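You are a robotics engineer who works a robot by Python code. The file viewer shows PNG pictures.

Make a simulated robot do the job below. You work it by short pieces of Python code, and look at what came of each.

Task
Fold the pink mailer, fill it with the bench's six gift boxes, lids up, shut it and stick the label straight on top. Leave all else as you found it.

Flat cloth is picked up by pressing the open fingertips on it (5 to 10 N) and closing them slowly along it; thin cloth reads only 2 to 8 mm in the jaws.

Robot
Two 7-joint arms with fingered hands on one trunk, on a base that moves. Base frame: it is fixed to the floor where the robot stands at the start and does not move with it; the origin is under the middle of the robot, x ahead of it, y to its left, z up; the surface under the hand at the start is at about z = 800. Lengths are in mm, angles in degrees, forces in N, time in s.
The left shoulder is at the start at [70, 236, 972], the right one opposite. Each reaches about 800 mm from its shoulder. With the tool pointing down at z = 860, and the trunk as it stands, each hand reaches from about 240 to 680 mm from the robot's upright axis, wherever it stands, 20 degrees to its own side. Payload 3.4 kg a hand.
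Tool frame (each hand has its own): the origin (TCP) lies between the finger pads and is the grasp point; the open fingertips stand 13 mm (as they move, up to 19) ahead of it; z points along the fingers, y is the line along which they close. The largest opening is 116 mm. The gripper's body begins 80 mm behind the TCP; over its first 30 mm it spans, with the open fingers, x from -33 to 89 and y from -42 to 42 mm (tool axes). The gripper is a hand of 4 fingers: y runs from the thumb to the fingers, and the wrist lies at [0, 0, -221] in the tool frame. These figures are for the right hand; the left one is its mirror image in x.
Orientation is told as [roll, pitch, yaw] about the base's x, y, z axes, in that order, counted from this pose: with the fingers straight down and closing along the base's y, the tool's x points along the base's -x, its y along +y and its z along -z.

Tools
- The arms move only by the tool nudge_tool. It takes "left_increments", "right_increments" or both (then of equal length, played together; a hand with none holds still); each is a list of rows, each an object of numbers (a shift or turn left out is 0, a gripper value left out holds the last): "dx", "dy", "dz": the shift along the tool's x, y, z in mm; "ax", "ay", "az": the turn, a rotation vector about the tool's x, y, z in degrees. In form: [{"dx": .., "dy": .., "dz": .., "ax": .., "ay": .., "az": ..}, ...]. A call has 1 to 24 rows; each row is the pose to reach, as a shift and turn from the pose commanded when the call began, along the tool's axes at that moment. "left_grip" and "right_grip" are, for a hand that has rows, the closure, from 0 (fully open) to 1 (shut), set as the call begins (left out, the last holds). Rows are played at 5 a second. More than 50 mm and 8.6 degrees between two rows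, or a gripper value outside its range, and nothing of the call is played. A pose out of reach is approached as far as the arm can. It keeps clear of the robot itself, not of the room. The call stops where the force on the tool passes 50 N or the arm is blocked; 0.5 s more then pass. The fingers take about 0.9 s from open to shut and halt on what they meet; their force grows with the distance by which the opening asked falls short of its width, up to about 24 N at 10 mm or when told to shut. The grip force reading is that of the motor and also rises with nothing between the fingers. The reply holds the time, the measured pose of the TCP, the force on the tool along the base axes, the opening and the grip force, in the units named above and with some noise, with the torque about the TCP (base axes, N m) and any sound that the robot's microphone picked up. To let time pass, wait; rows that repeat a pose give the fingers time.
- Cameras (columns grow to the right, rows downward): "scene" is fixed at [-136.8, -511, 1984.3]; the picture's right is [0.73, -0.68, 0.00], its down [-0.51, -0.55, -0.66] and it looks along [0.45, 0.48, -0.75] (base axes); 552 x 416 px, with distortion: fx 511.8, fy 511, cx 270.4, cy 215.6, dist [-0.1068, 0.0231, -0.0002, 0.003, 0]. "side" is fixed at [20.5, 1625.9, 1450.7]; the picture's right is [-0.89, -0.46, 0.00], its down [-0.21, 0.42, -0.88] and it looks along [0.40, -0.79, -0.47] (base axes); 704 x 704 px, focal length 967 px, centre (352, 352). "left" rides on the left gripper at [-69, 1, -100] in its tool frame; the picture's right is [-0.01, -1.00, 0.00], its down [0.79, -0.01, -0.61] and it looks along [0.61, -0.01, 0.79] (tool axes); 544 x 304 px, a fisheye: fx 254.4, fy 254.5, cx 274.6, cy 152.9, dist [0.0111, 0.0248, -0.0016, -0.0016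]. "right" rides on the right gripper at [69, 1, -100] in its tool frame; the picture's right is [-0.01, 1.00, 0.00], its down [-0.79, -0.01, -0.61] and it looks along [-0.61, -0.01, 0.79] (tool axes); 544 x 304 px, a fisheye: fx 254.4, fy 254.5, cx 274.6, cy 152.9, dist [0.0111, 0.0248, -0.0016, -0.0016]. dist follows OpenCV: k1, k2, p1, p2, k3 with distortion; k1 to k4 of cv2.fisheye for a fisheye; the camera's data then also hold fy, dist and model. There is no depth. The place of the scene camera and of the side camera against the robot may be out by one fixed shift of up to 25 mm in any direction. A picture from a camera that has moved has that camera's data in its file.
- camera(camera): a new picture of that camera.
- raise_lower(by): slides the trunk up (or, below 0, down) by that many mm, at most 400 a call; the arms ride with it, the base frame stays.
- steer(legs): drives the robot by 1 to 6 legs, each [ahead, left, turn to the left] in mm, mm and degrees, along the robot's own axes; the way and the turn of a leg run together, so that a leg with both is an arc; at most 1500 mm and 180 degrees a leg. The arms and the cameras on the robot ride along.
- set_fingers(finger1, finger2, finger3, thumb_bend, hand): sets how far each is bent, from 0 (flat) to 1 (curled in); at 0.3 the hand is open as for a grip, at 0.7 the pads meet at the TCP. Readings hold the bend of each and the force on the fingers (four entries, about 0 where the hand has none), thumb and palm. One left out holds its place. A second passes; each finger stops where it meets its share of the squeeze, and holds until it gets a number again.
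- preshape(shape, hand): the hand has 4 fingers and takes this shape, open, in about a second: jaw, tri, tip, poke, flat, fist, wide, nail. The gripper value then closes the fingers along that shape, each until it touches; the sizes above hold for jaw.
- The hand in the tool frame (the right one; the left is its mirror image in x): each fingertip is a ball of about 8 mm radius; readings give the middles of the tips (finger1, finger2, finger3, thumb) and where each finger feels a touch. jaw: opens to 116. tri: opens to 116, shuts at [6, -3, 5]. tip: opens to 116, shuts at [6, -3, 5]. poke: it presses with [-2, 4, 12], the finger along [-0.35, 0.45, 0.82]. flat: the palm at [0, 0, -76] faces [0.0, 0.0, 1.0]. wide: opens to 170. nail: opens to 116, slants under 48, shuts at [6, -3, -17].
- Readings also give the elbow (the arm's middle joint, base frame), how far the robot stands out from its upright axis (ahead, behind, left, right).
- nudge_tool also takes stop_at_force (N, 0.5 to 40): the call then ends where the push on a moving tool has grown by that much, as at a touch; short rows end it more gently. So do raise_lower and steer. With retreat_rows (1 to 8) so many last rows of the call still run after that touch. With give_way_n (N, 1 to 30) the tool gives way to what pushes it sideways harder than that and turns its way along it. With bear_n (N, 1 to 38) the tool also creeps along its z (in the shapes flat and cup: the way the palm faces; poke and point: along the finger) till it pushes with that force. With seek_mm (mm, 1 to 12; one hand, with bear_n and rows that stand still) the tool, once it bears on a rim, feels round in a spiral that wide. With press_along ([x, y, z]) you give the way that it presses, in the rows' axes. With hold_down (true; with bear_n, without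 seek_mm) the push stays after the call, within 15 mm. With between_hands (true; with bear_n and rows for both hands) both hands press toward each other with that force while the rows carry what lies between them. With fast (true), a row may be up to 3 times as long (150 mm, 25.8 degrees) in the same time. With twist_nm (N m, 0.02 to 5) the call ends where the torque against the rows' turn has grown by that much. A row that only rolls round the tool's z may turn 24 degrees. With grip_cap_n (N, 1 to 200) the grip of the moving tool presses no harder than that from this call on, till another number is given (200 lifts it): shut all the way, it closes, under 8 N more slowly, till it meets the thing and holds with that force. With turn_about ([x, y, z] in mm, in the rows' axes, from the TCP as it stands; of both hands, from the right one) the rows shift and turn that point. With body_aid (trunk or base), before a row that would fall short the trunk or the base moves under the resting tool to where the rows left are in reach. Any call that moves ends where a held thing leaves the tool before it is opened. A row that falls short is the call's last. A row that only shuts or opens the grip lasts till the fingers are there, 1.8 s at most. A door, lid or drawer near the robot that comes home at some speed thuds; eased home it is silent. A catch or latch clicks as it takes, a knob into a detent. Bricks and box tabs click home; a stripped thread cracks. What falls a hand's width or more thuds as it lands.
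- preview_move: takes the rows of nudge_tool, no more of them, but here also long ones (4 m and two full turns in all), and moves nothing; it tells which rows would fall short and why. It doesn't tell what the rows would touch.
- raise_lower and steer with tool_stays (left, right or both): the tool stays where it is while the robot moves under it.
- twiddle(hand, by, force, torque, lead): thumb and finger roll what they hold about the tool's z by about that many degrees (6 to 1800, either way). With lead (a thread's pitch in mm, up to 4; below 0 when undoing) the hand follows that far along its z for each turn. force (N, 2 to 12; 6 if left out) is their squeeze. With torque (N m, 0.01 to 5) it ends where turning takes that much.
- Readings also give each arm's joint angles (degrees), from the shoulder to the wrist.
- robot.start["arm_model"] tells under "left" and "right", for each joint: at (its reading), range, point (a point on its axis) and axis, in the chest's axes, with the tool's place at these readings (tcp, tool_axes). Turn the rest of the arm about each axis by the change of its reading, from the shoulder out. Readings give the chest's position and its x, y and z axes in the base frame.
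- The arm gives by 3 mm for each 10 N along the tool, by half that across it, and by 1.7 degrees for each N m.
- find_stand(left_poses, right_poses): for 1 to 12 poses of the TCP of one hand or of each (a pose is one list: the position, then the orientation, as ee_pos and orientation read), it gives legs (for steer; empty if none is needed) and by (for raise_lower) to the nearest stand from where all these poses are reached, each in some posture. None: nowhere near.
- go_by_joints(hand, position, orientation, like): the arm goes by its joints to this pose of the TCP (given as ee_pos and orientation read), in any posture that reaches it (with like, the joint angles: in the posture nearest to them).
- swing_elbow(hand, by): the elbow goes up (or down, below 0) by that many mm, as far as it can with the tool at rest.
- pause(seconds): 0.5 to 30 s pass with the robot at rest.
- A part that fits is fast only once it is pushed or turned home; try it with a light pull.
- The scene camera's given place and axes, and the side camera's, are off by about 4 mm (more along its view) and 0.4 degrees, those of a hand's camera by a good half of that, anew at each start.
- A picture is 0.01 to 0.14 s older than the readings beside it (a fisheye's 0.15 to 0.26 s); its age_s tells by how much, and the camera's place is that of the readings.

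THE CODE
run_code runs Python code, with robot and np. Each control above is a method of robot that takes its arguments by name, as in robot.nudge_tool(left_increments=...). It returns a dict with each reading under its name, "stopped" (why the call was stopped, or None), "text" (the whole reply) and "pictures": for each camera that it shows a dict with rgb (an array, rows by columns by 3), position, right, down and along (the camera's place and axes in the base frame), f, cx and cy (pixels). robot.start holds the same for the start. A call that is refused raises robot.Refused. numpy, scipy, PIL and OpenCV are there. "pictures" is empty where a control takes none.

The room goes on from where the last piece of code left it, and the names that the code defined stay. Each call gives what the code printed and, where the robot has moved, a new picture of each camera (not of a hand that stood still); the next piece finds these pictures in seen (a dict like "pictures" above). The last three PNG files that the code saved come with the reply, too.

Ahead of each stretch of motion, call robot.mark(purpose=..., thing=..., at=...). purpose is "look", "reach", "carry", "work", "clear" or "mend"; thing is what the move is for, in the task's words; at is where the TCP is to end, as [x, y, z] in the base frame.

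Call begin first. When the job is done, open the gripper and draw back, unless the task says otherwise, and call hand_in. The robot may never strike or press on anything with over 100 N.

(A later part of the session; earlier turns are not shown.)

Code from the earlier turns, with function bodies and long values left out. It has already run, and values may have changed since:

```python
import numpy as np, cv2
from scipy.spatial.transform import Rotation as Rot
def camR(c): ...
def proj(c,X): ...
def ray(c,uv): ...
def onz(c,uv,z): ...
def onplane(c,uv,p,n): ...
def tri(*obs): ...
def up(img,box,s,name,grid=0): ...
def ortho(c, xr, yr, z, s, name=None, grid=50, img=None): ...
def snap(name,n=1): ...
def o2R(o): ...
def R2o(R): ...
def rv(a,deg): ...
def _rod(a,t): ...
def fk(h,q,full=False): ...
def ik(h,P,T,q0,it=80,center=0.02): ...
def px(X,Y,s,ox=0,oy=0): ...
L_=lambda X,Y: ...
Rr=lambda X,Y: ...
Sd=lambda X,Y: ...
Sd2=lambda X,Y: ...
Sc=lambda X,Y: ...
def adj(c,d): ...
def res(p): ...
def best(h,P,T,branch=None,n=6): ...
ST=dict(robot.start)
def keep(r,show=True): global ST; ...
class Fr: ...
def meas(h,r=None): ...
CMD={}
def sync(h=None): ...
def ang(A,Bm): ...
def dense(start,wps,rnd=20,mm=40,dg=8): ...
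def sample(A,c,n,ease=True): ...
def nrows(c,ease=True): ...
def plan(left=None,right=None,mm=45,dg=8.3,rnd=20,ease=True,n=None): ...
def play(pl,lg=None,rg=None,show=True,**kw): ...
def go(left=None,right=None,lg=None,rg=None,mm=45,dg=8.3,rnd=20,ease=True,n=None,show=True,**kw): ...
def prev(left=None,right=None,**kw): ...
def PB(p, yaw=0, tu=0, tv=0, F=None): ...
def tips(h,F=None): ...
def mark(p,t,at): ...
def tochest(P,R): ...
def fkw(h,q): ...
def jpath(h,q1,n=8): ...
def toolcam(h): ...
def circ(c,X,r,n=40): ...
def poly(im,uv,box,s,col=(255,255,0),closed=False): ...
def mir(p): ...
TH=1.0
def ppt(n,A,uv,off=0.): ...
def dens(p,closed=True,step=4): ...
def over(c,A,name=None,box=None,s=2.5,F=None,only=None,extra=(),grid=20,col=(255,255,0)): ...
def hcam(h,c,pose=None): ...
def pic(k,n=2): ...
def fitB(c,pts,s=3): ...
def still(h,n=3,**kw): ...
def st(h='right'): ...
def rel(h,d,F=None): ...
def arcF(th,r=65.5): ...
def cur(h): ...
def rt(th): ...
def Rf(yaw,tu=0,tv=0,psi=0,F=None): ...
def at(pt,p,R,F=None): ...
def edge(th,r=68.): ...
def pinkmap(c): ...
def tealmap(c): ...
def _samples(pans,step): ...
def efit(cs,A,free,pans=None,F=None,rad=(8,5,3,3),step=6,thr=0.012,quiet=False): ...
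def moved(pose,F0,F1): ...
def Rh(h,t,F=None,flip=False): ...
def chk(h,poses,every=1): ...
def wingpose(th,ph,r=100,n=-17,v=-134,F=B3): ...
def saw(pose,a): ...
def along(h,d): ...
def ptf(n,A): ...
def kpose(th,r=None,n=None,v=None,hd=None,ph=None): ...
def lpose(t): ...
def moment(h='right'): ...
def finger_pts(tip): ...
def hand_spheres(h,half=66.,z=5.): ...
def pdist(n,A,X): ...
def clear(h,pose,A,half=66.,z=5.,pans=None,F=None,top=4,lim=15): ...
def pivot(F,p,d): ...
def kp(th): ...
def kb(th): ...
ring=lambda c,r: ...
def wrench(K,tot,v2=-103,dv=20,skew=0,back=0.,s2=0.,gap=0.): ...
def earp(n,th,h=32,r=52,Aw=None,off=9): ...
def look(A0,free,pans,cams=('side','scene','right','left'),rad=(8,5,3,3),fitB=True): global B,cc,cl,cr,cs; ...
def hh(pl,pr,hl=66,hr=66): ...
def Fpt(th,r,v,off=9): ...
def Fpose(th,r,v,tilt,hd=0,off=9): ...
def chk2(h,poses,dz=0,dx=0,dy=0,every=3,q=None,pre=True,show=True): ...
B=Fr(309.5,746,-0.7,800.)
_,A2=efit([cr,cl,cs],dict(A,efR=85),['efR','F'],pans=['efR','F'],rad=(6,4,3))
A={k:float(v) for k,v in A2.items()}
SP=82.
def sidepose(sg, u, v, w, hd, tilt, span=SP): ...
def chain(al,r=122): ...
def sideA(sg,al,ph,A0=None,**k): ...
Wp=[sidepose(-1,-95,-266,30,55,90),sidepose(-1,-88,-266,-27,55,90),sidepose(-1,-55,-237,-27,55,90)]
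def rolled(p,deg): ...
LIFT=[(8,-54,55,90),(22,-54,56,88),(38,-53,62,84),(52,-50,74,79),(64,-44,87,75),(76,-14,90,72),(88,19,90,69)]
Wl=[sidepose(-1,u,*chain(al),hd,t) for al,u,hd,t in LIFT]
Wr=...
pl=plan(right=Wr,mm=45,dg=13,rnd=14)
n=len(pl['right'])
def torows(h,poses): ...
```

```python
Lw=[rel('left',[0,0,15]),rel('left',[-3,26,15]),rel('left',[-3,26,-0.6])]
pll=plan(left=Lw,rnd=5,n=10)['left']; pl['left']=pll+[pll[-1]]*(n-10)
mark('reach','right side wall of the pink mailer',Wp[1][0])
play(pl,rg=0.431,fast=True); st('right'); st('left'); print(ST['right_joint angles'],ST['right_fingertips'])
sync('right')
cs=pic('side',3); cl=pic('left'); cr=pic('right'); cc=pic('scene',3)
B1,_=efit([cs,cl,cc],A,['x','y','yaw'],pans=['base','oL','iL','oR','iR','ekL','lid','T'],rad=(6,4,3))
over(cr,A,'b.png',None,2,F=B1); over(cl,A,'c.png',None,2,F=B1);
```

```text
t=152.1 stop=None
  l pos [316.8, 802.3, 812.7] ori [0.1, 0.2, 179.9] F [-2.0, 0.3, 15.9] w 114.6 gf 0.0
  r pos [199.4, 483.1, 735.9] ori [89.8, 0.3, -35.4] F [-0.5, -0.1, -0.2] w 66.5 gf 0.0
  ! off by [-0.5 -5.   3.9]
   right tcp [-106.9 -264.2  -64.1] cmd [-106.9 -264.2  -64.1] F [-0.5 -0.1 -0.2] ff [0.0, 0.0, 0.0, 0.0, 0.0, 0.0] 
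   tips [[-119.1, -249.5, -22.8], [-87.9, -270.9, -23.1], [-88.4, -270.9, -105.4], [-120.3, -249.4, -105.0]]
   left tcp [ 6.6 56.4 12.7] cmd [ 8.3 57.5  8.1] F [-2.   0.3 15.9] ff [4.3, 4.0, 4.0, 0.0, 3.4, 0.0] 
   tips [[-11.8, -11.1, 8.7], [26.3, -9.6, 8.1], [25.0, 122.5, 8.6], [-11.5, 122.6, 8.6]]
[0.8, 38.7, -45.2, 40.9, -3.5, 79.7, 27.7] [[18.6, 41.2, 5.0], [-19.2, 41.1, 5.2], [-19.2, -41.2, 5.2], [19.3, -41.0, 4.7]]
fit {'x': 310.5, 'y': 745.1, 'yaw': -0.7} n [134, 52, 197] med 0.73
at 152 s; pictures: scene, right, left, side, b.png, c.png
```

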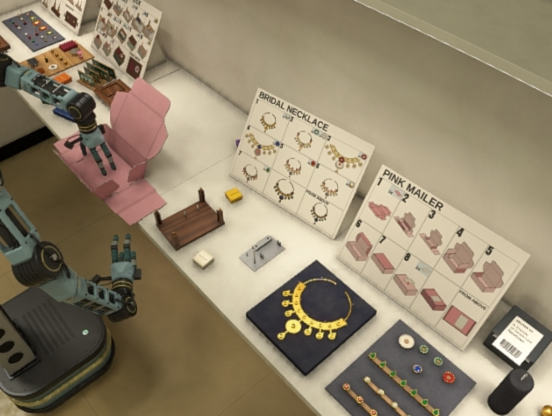

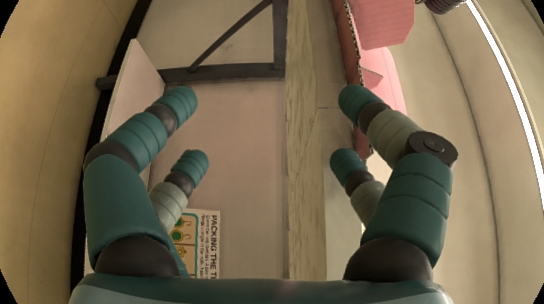

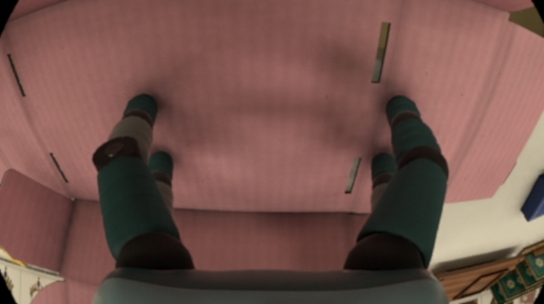

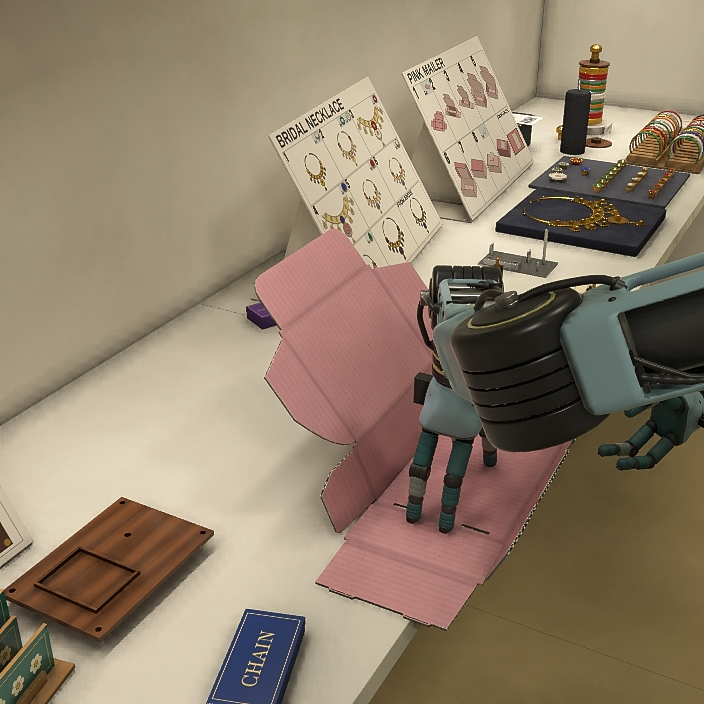

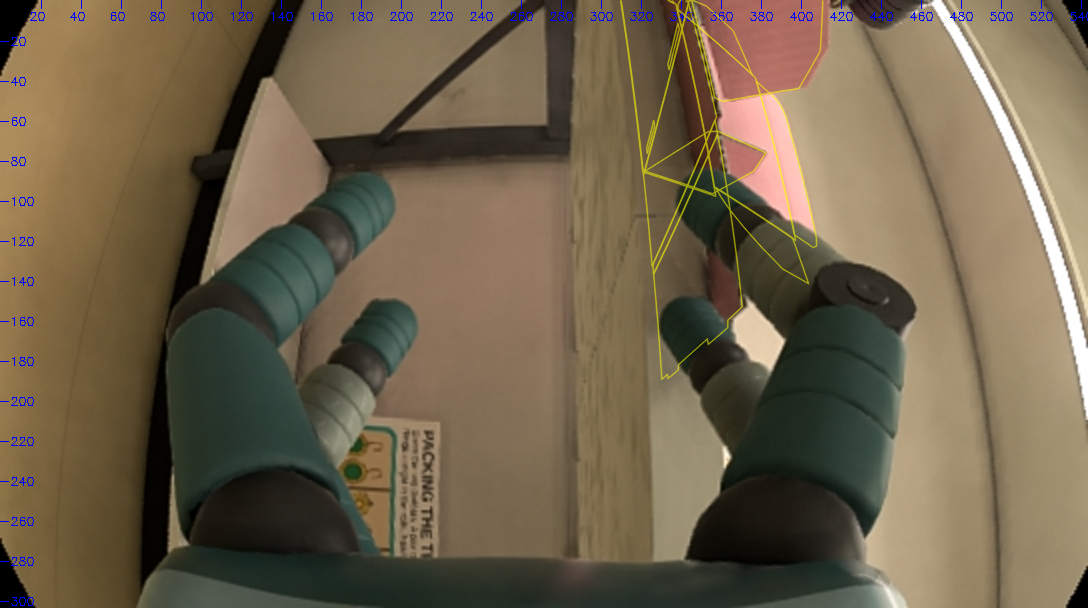

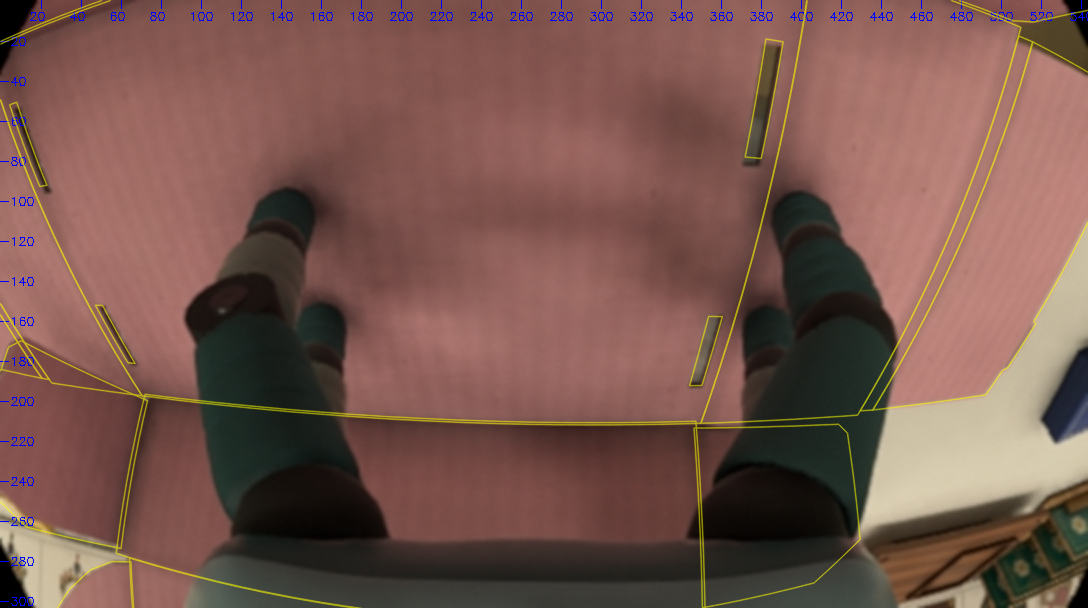

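```python
B=Fr(310.2,745.5,-0.7,800.)
Wl=[sidepose(-1,u,*chain(al),hd,t) for al,u,hd,t in LIFT]
W=[sidepose(-1,-58,-239,-25,55,90)]+Wl[:5]
mark('work','right side wall of the pink mailer',W[-1][0])
go(right=W,mm=26,dg=7,rnd=7); st('right')
cs=pic('side',3); cl=pic('left'); cr=pic('right')
A2=sideA(-1,62,4); over(cr,A2,'b.png',None,2);
```

```text
t=154.9 stop=None
  l pos [317.1, 802.1, 812.7] ori [0.0, 0.2, 179.9] F [-1.8, 0.3, 14.9] w 114.8 gf 0.0
  r pos [245.3, 555.6, 865.8] ori [75.1, -0.1, -3.7] F [-0.3, -0.8, -0.8] w 67.1 gf 0.0
   right tcp [ -62.6 -190.7   65.8] cmd [ -63.8 -192.    68.4] F [-0.3 -0.8 -0.8] ff [0.0, 1.0, 0.0, 0.0, 0.1, 0.1] 
   tips [[-80.4, -174.3, 104.3], [-42.2, -176.3, 106.3], [-43.6, -197.2, 24.7], [-82.1, -195.7, 24.9]]
at 155 s; pictures: scene, right, side, b.png
```

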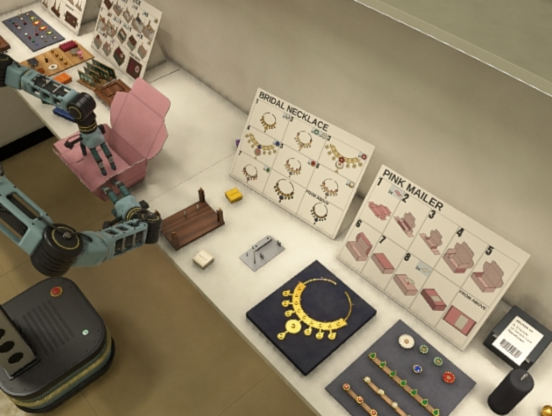

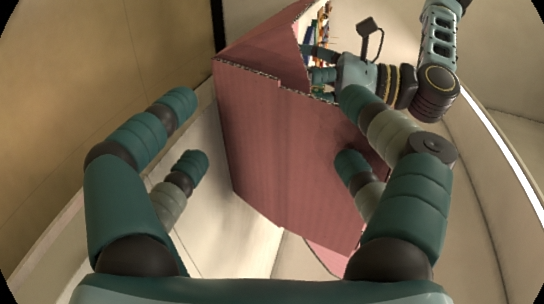

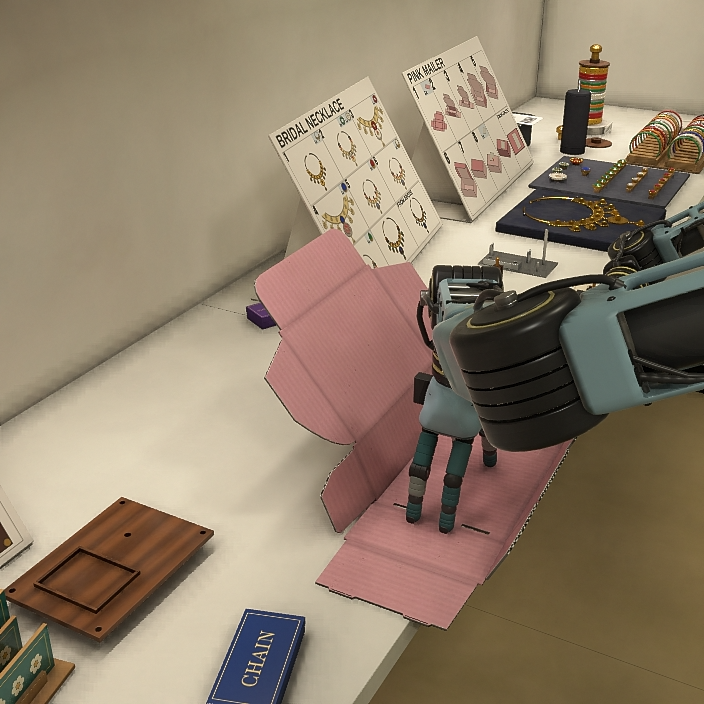

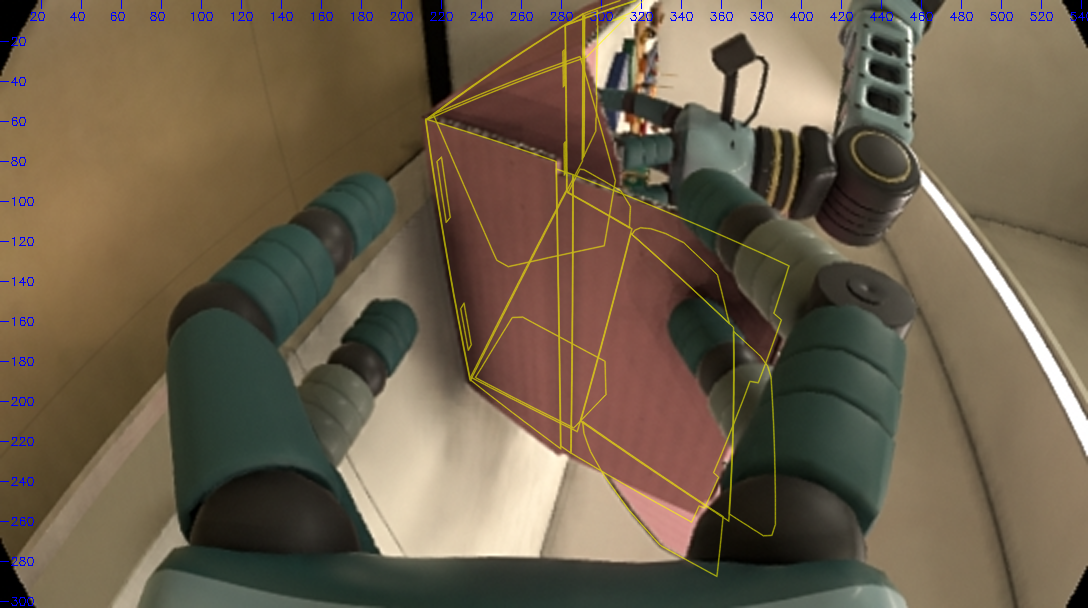

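```python
W=[sidepose(-1,-38,*chain(68),95,74),sidepose(-1,-10,*chain(77),94,72),sidepose(-1,17,*chain(88),91,68),sidepose(-1,19,-106,124,90,64),sidepose(-1,19,-88,120,90,59)]
for p in W: print(clear('right',p,sideA(-1,100,10),half=41,top=3,lim=20,pans=['lid','wR','K','F']),hh(cur('left'),p,66,41))
mark('work','right side wall of the pink mailer',W[-1][0])
go(right=W,mm=22,dg=6,rnd=7); st('right')
cs=pic('side',3); cl=pic('left'); cr=pic('right'); cc=pic('scene',3)
A2=sideA(-1,100,20); over(cr,A2,'b.png',None,2,only=['base','oR','sR','iR','F']); over(cl,A2,'c.png',None,2,only=['base','oR','sR','iR','K']); up(cc['rgb'],(30,90,190,240),5,'a.png');
```

```text
[(12.1, 'post', 'wrist'), (12.2, 'post', 'ring'), (13.9, 'bench', 'f3_7')] (155.1, 'f1_7', 'f2_0')
[(12.3, 'post', 'ring'), (28.9, 'post', 'wrist')] (139.0, 'f1_7', 'f2_0')
[] (121.2, 'f2_7', 'f2_0')
[] (101.8, 'f1_7', 'f1_0')
[] (85.1, 'f1_7', 'f1_0')
t=157.1 stop=None
  l pos [318.1, 801.3, 813.5] ori [0.0, 0.2, 179.9] F [-1.6, -0.8, 15.9] w 115.4 gf 0.1
  r pos [310.3, 634.3, 888.0] ori [59.1, -0.4, -0.9] F [0.9, -1.6, 0.4] w 66.3 gf 0.0
   right tcp [   1.5 -111.2   88. ] cmd [  -0.  -113.4   87.4] F [ 0.9 -1.6  0.4] ff [1.7, 0.0, 0.0, 0.0, 0.1, 0.0] 
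   tips [[-17.2, -86.3, 119.5], [20.4, -86.1, 120.4], [20.9, -128.0, 50.1], [-17.6, -128.1, 50.3]]
at 157 s; pictures: scene, right, side, b.png, c.png, a.png
```

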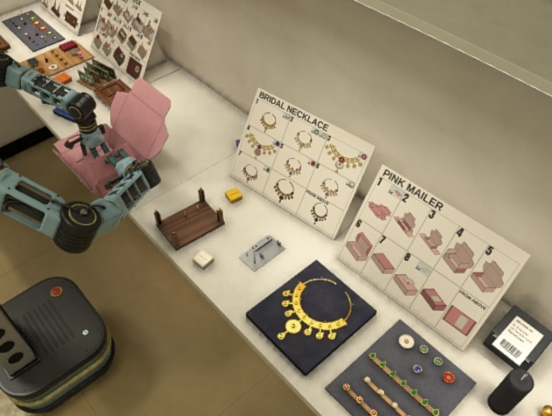

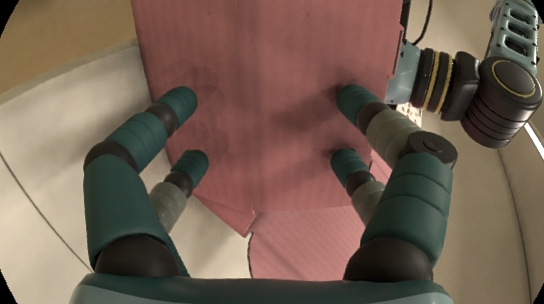

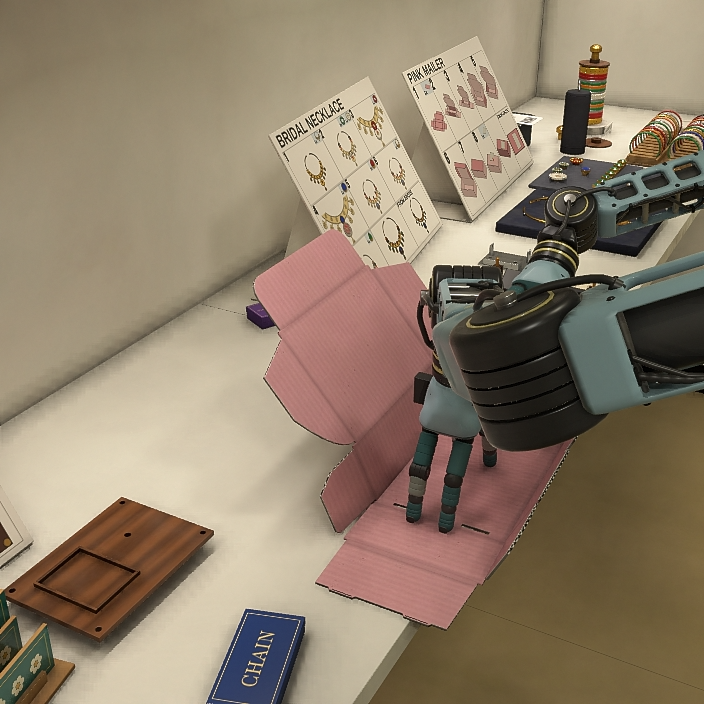

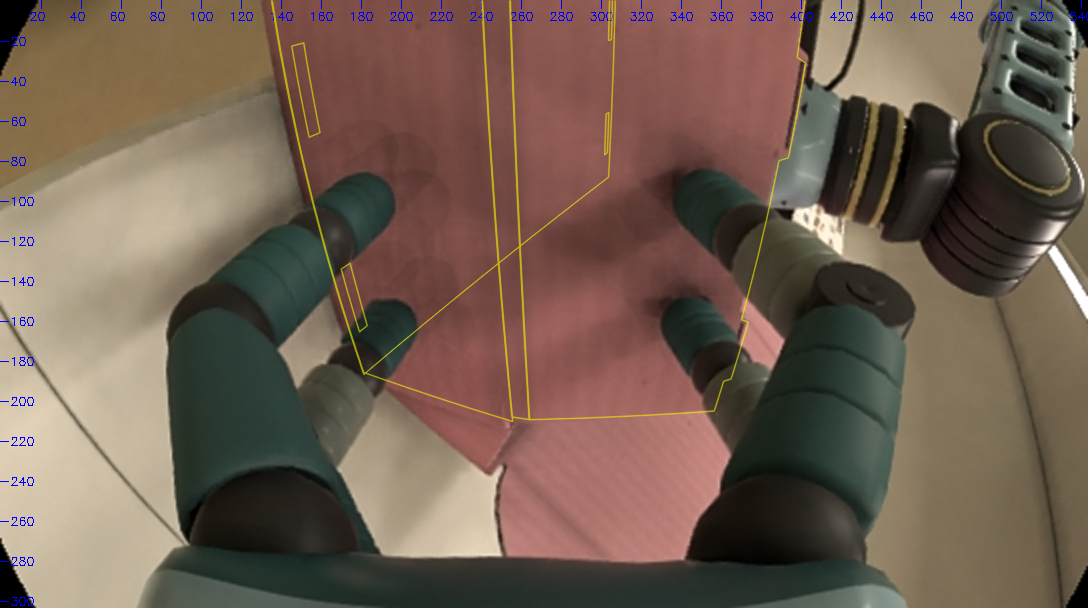

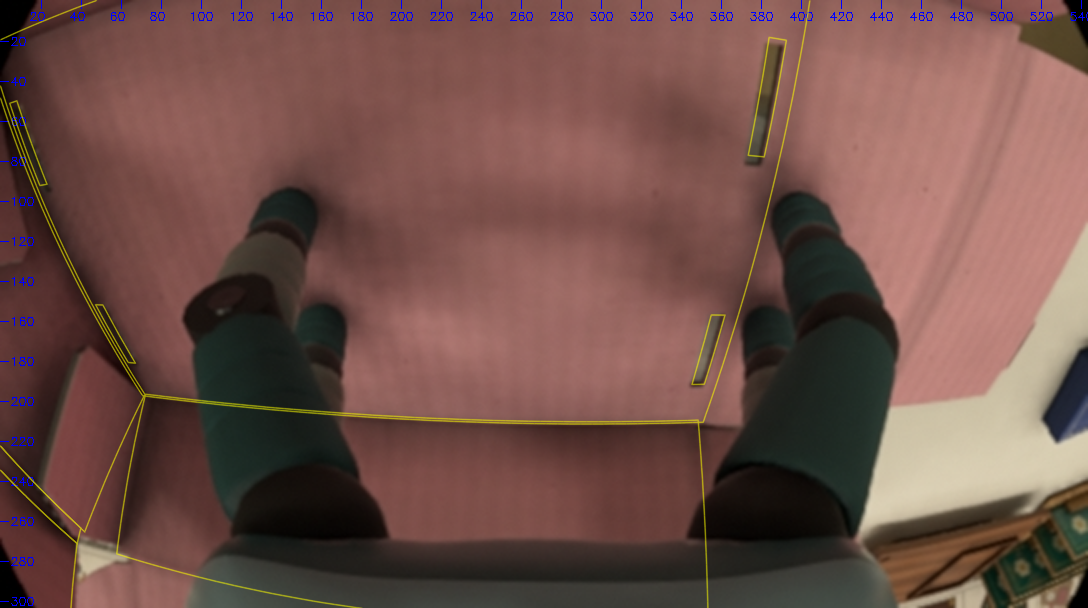

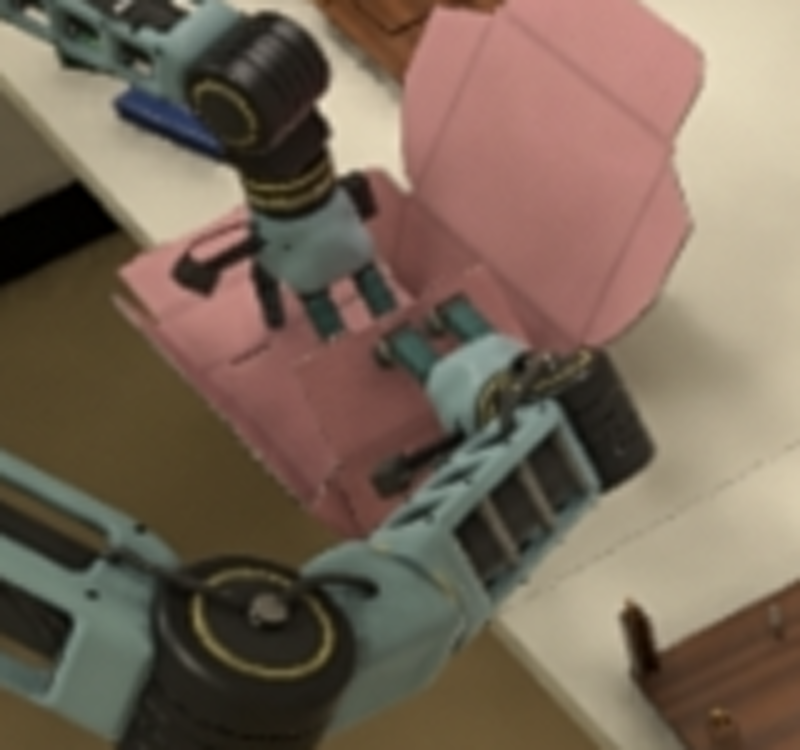

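```python
W=[sidepose(-1,19,-77,112,90,52),sidepose(-1,19,-66,99,90,43)]
go(right=W,mm=12,dg=5,rnd=4); st('right')
cl=pic('left'); cr=pic('right'); cc=pic('scene',3)
def ball2chain(Bv,Bw,al):
    # spine fold that puts the inner panel against a ball at (v,w), for an outer angle al
    from scipy.optimize import brentq
    def f(ph):
        R,t=ptf('iR',sideA(-1,al,ph)); q=(np.array([0,Bv,Bw])-t)@R; return q[2]-TH+9
    ph=brentq(f,-20,185); R,t=ptf('iR',sideA(-1,al,ph)); q=(np.array([0,Bv,Bw])-t)@R; return round(ph),round(-q[1]-191)
tp=tips('right')[:2].mean(0); print([(al,ball2chain(tp[1],tp[2],al)) for al in (90,95,100,105,110)])
A2=sideA(-1,102,ball2chain(tp[1],tp[2],102)[0]); over(cr,A2,'b.png',None,2,only=['oR','sR','iR']); over(cl,A2,'c.png',None,2,only=['oR','sR','iR','K']); up(cc['rgb'],(30,90,190,240),5,'a.png');
```

```text
t=158.7 stop=None
  l pos [318.2, 801.6, 813.5] ori [0.0, 0.4, 179.8] F [-1.1, -0.7, 16.0] w 115.3 gf 0.0
  r pos [309.4, 649.0, 875.5] ori [43.3, -0.3, -1.2] F [0.2, -1.2, 3.5] w 66.8 gf 0.1
   right tcp [  0.4 -96.5  75.5] cmd [ -0.  -99.4  74.7] F [ 0.2 -1.2  3.5] ff [1.3, 1.7, 0.0, 0.1, 0.1, 0.1] 
   tips [[-18.5, -62.1, 101.3], [19.2, -63.7, 100.5], [19.5, -123.1, 43.6], [-19.0, -122.9, 43.9]]
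Traceback (most recent call last):
  File "code95", line 10, in <module>
    tp=tips('right')[:2].mean(0); print([(al,ball2chain(tp[1],tp[2],al)) for al in (90,95,100,105,110)])
                                             ~~~~~~~~~~^^^^^^^^^^^^^^^^
  File "code95", line 9, in ball2chain
    ph=brentq(f,-20,185); R,t=ptf('iR',sideA(-1,al,ph)); q=(np.array([0,Bv,Bw])-t)@R; return round(ph),round(-q[1]-191)
ValueError: f(a) and f(b) must have different signs
at 159 s; pictures: scene, right, side
```

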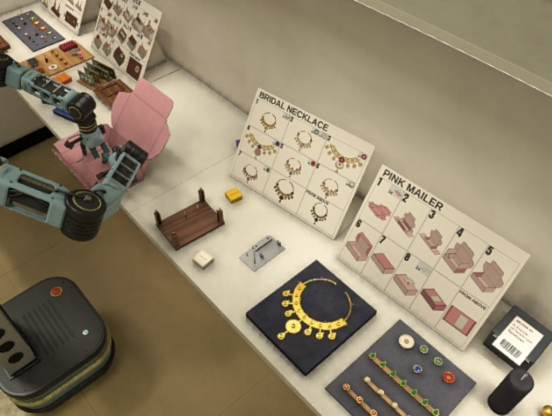

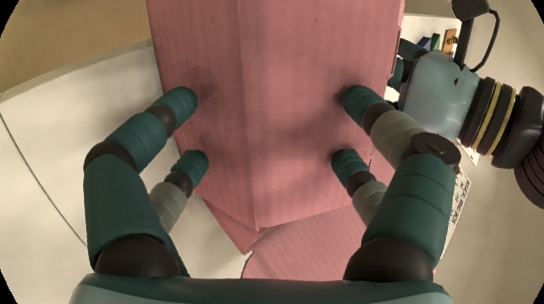

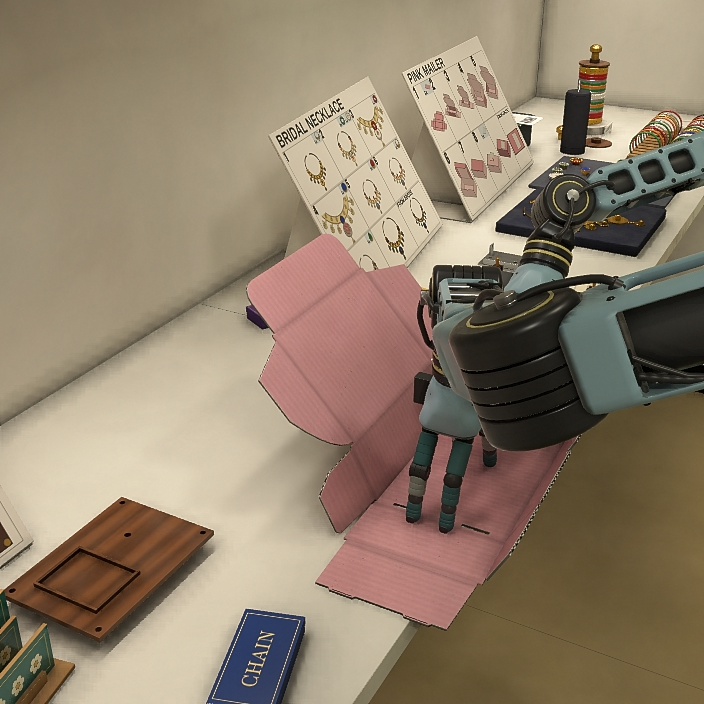

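```python
def ball2chain(Bv,Bw,al):
    phs=np.arange(-20,190,1.)
    for ph in phs:
        R,t=ptf('iR',sideA(-1,al,ph)); q=(np.array([0,Bv,Bw])-t)@R
        if q[2]-TH+9<=0: break
    return round(ph),round(-q[1]-191)
tp=tips('right')[:2].mean(0); print([(al,ball2chain(tp[1],tp[2],al)) for al in (90,95,100,105,110)])
cs=pic('side',3)
A2=sideA(-1,103,ball2chain(tp[1],tp[2],103)[0]); 
_,A2=efit([cs],A2,['K','F'],pans=['lid','T','wL','ekL','efL'],rad=(6,4,3))
over(cr,A2,'b.png',None,2,only=['oR','sR','iR']); over(cl,A2,'c.png',None,2,only=['oR','sR','iR','K']); over(cc,A2,'a.png',(30,90,190,240),5,only=['oR','sR','iR','F']);
```

```text
[(90, (72, 55)), (95, (64, 50)), (100, (56, 45)), (105, (45, 41)), (110, (34, 39))]
fit {'K': 60.7, 'F': 64.3} n [138] med 0.88
at 159 s; pictures: b.png, c.png, a.png
```

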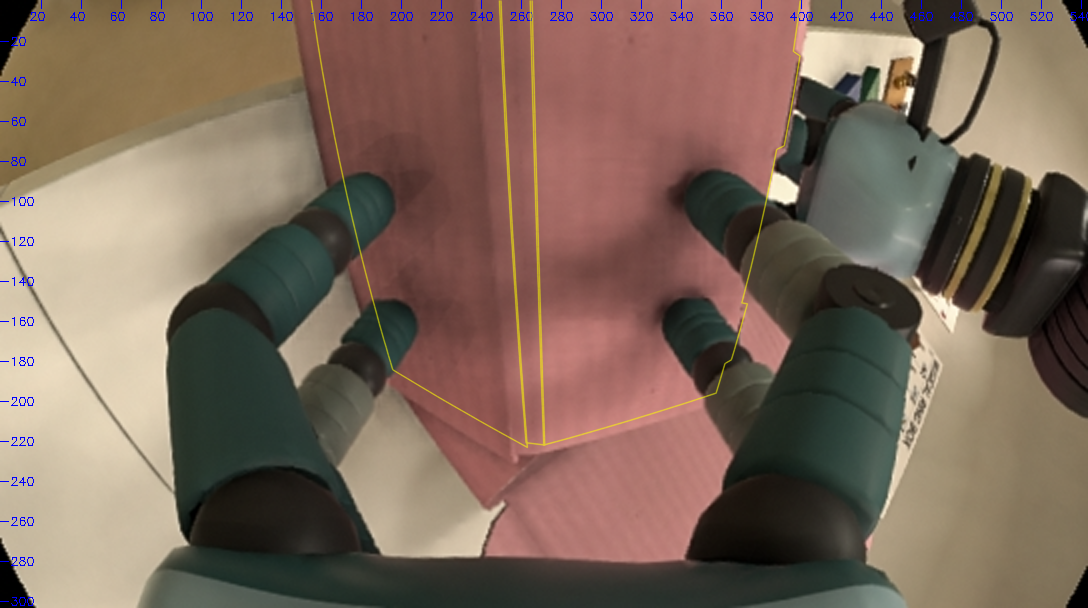

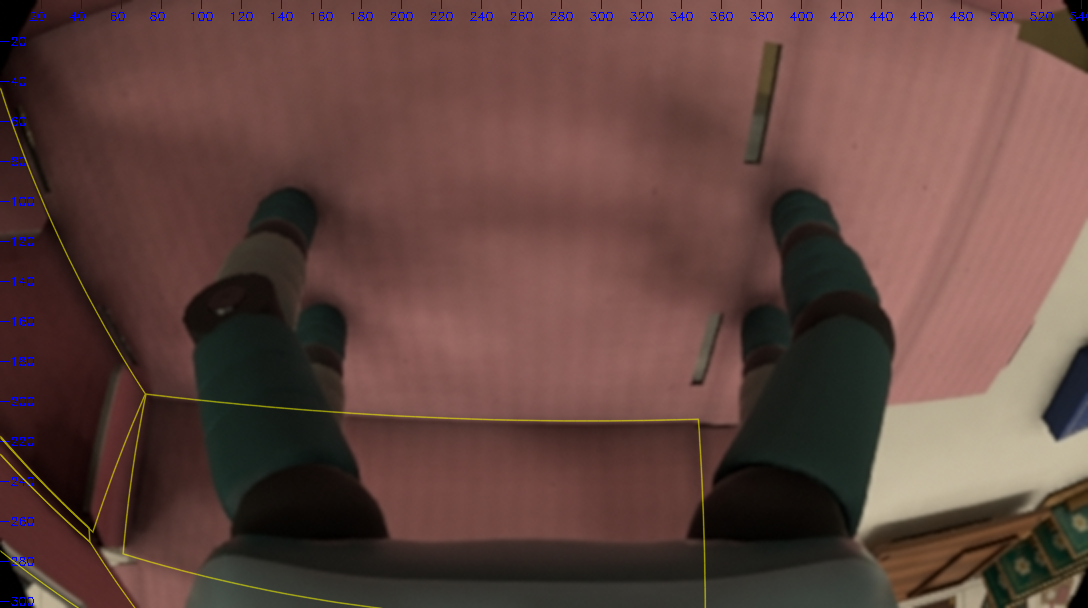

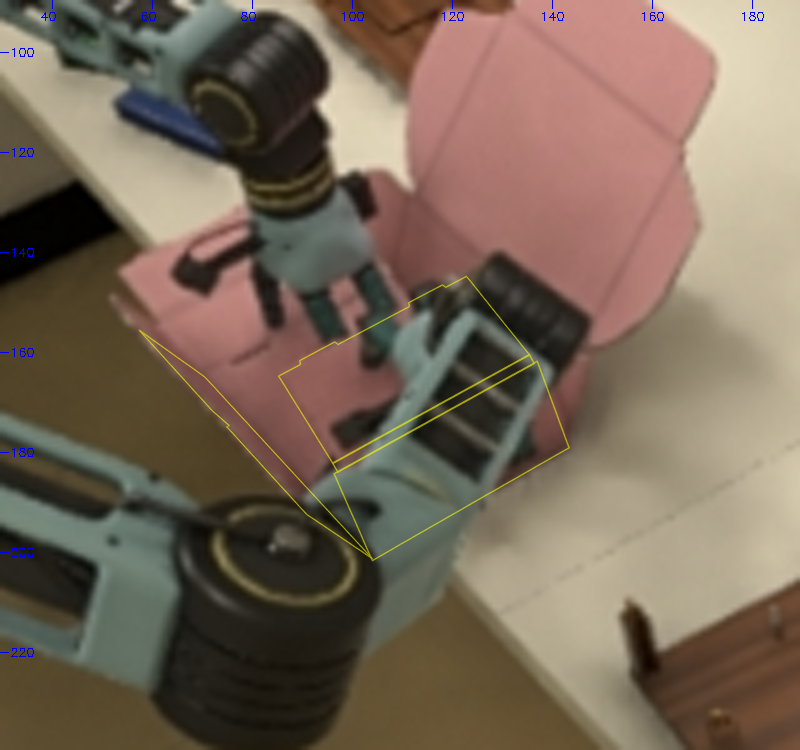

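```python
def jawpose(sg,Bp,Ap,u=0):
    d=np.array(Bp,float)-Ap; span=np.linalg.norm(d); tilt=np.degrees(np.arctan2(d[1],d[0]))
    return sidepose(sg,u+19,Bp[0],Bp[1],90,tilt,span),1-(span-16)/116
CMD['right']=(CMD['right'][0]+B.R@[0.5,2.5,0.5],CMD['right'][1])
W=[sidepose(-1,19,-59,86,90,37),sidepose(-1,19,-56,70,90,28)]
print([B.l(p[0]+p[1]@[0,-41,5]).round() for p in W],hh(cur('left'),W[-1],66,41))
go(right=W,mm=12,dg=5,rnd=4); st('right')
cl=pic('left'); cr=pic('right'); cc=pic('scene',3); cs=pic('side',3)
tp=tips('right')[:2].mean(0); print([(al,ball2chain(tp[1],tp[2],al)) for al in (85,90,95,100)])
A2=sideA(-1,90,ball2chain(tp[1],tp[2],90)[0],K=72,F=75); 
_,A2=efit([cs],A2,['K','F'],pans=['lid','T','wL','ekL','efL'],rad=(16,10,6,3))
over(cr,A2,'b.png',None,2,only=['oR','sR','iR']); over(cl,A2,'c.png',None,2,only=['oR','sR','iR','K']); over(cs,A2,'a.png',(240,180,640,660),2);
```

```text
[array([  -0., -124.,   37.]), array([  -0., -128.,   32.])] (32.2, 'f1_7', 'f1_0')
t=160.3 stop=None
  l pos [317.8, 801.4, 813.7] ori [0.0, 0.4, 179.9] F [1.3, 0.9, 15.1] w 115.5 gf 0.1
  r pos [310.0, 652.3, 863.5] ori [30.1, -0.4, -0.9] F [-2.3, -4.6, 22.1] w 68.0 gf 0.1
   right tcp [  0.9 -93.2  63.5] cmd [ -0.  -94.5  55.2] F [-2.2 -4.6 22.1] ff [11.5, 10.8, 0.0, 0.0, 0.0, 0.0] 
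   tips [[-18.6, -52.1, 82.4], [19.6, -51.6, 82.9], [20.2, -126.3, 38.5], [-18.3, -126.2, 38.7]]
[(85, (96, 66)), (90, (91, 59)), (95, (85, 53)), (100, (79, 47))]
fit {'K': 64.4, 'F': 67.5} n [148] med 0.95
at 160 s; pictures: scene, right, side, b.png, c.png, a.png
```

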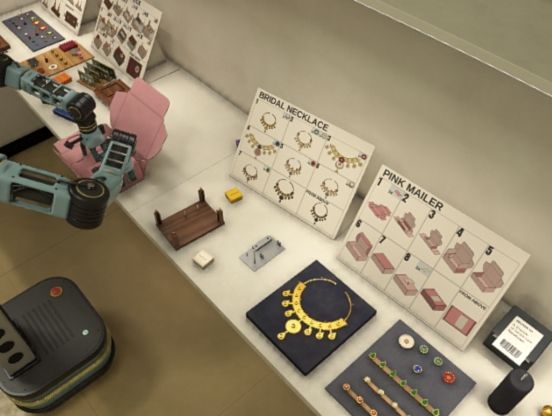

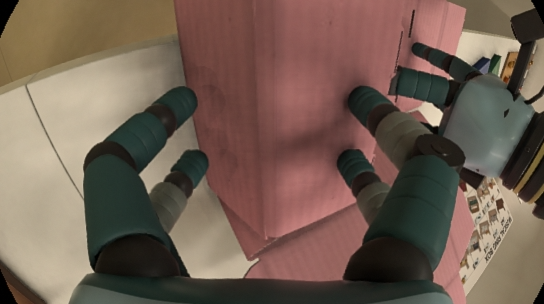

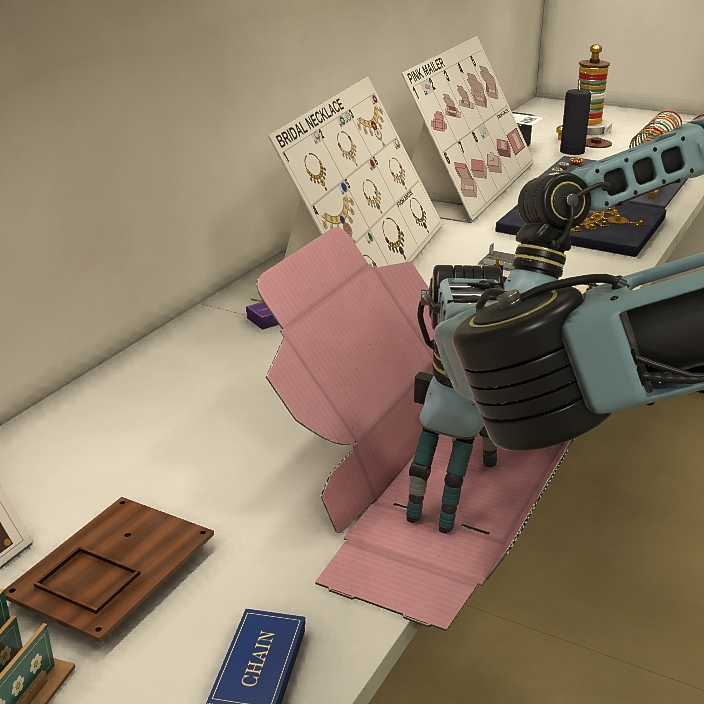

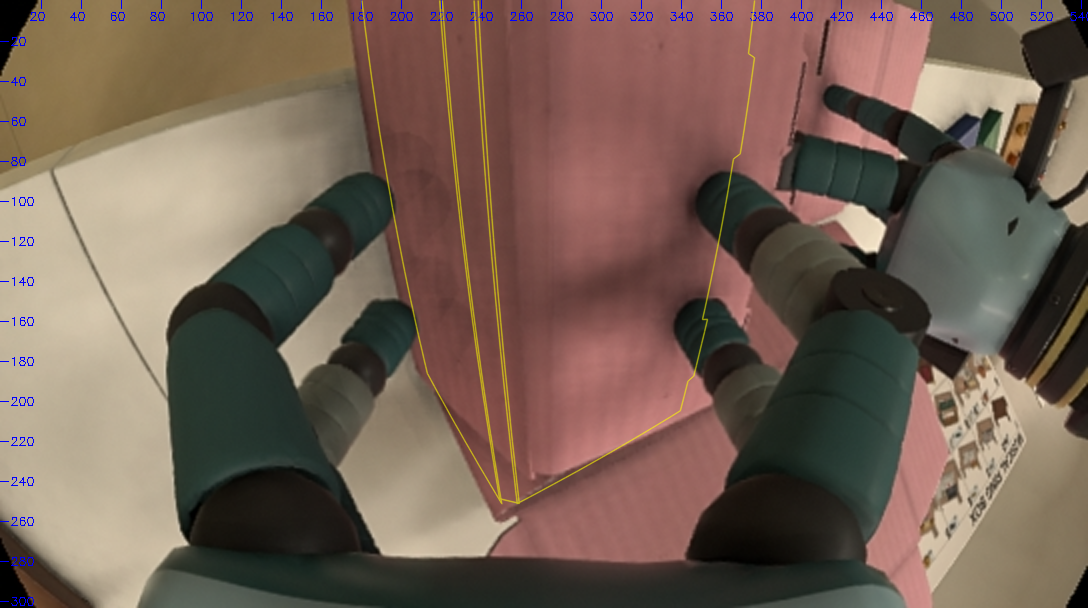

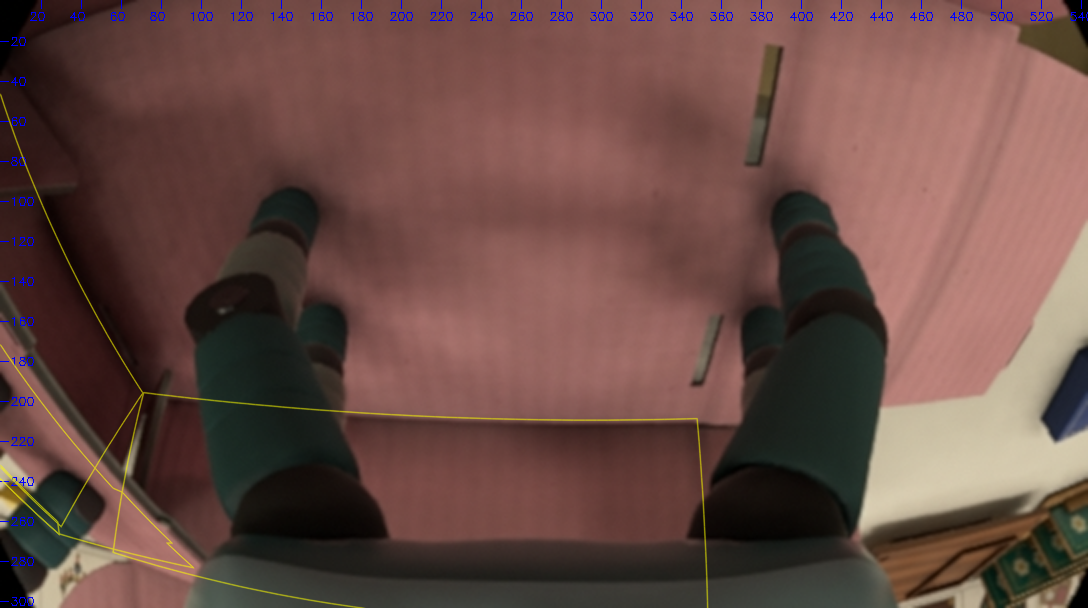

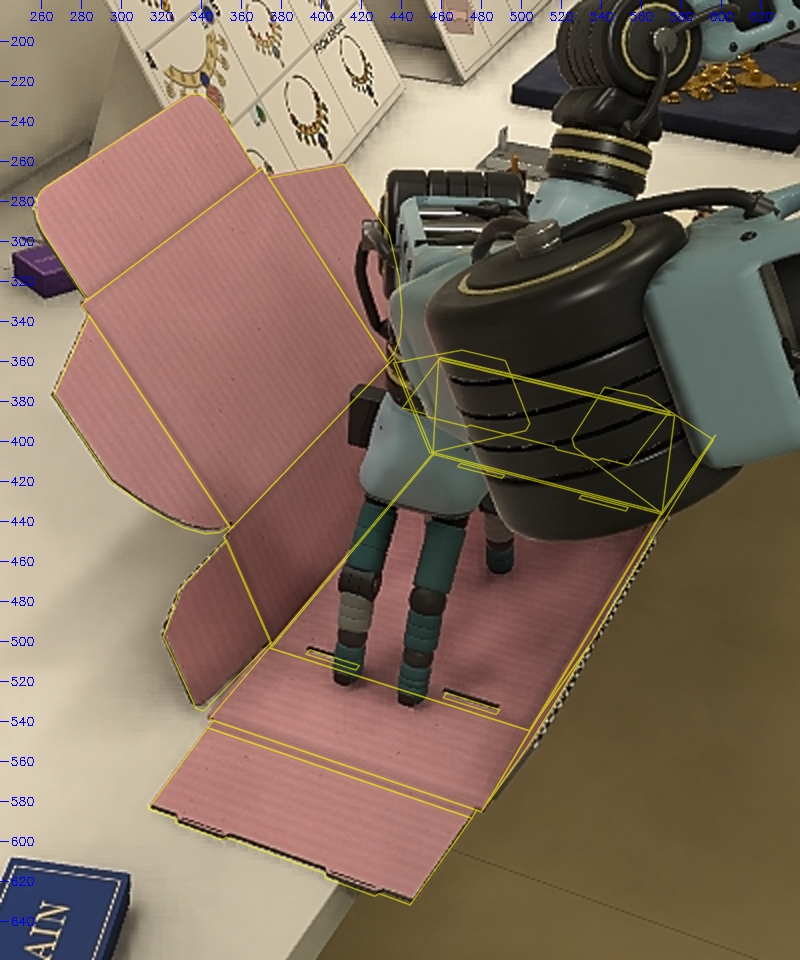

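```python
W=[sidepose(-1,19,-58,88,90,35),sidepose(-1,19,-69,98,90,43),sidepose(-1,19,-83,104,90,50)]
print([B.l(p[0]+p[1]@[0,-41,5]).round() for p in W])
mark('mend','right side wall of the pink mailer',W[-1][0])
go(right=W,mm=10,dg=5,rnd=3); st('right')
def sidefit(sg,als,show=True,ears=None):
    global cl,cr,cc,cs
    h='right' if sg<0 else 'left'
    cl=pic('left'); cr=pic('right'); cc=pic('scene',3); cs=pic('side',3)
    tp=tips(h)[:2].mean(0); print([(al,ball2chain(-sg*tp[1],tp[2],al)) for al in als])
    return tp
sync('right'); tp=sidefit(-1,(80,85,90,95))
A2=sideA(-1,86,ball2chain(tp[1],tp[2],86)[0],K=66,F=70,ekR=95,efR=95) 
_,A2=efit([cs],A2,['K','F'],pans=['lid','T','wL','ekL','efL'],rad=(8,6,3))
over(cr,A2,'b.png',None,2,only=['oR','sR','iR']); over(cl,A2,'c.png',None,2,only=['oR','sR','iR','K','ekR','efR']);
```

```text
[array([   0., -125.,   41.]), array([  -0., -129.,   42.]), array([   0., -136.,   41.])]
t=163.0 stop=None
  l pos [318.2, 801.7, 813.7] ori [0.1, 0.3, 179.8] F [-0.5, 0.5, 16.8] w 115.3 gf 0.1
  r pos [309.2, 634.8, 874.4] ori [50.1, -0.2, -0.6] F [0.1, -1.4, 1.3] w 67.0 gf 0.0
   right tcp [   0.4 -110.7   74.4] cmd [  -0.  -113.2   75.8] F [ 0.1 -1.4  1.3] ff [0.7, 0.7, 0.0, 0.0, 0.1, 0.0] 
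   tips [[-18.1, -80.7, 102.8], [19.1, -80.0, 103.6], [19.7, -133.1, 39.5], [-18.8, -133.4, 39.9]]
[(80, (77, 52)), (85, (70, 47)), (90, (62, 42)), (95, (52, 38))]
fit {'K': 61.0, 'F': 64.4} n [144] med 0.93
at 163 s; pictures: scene, right, side, b.png, c.png
```

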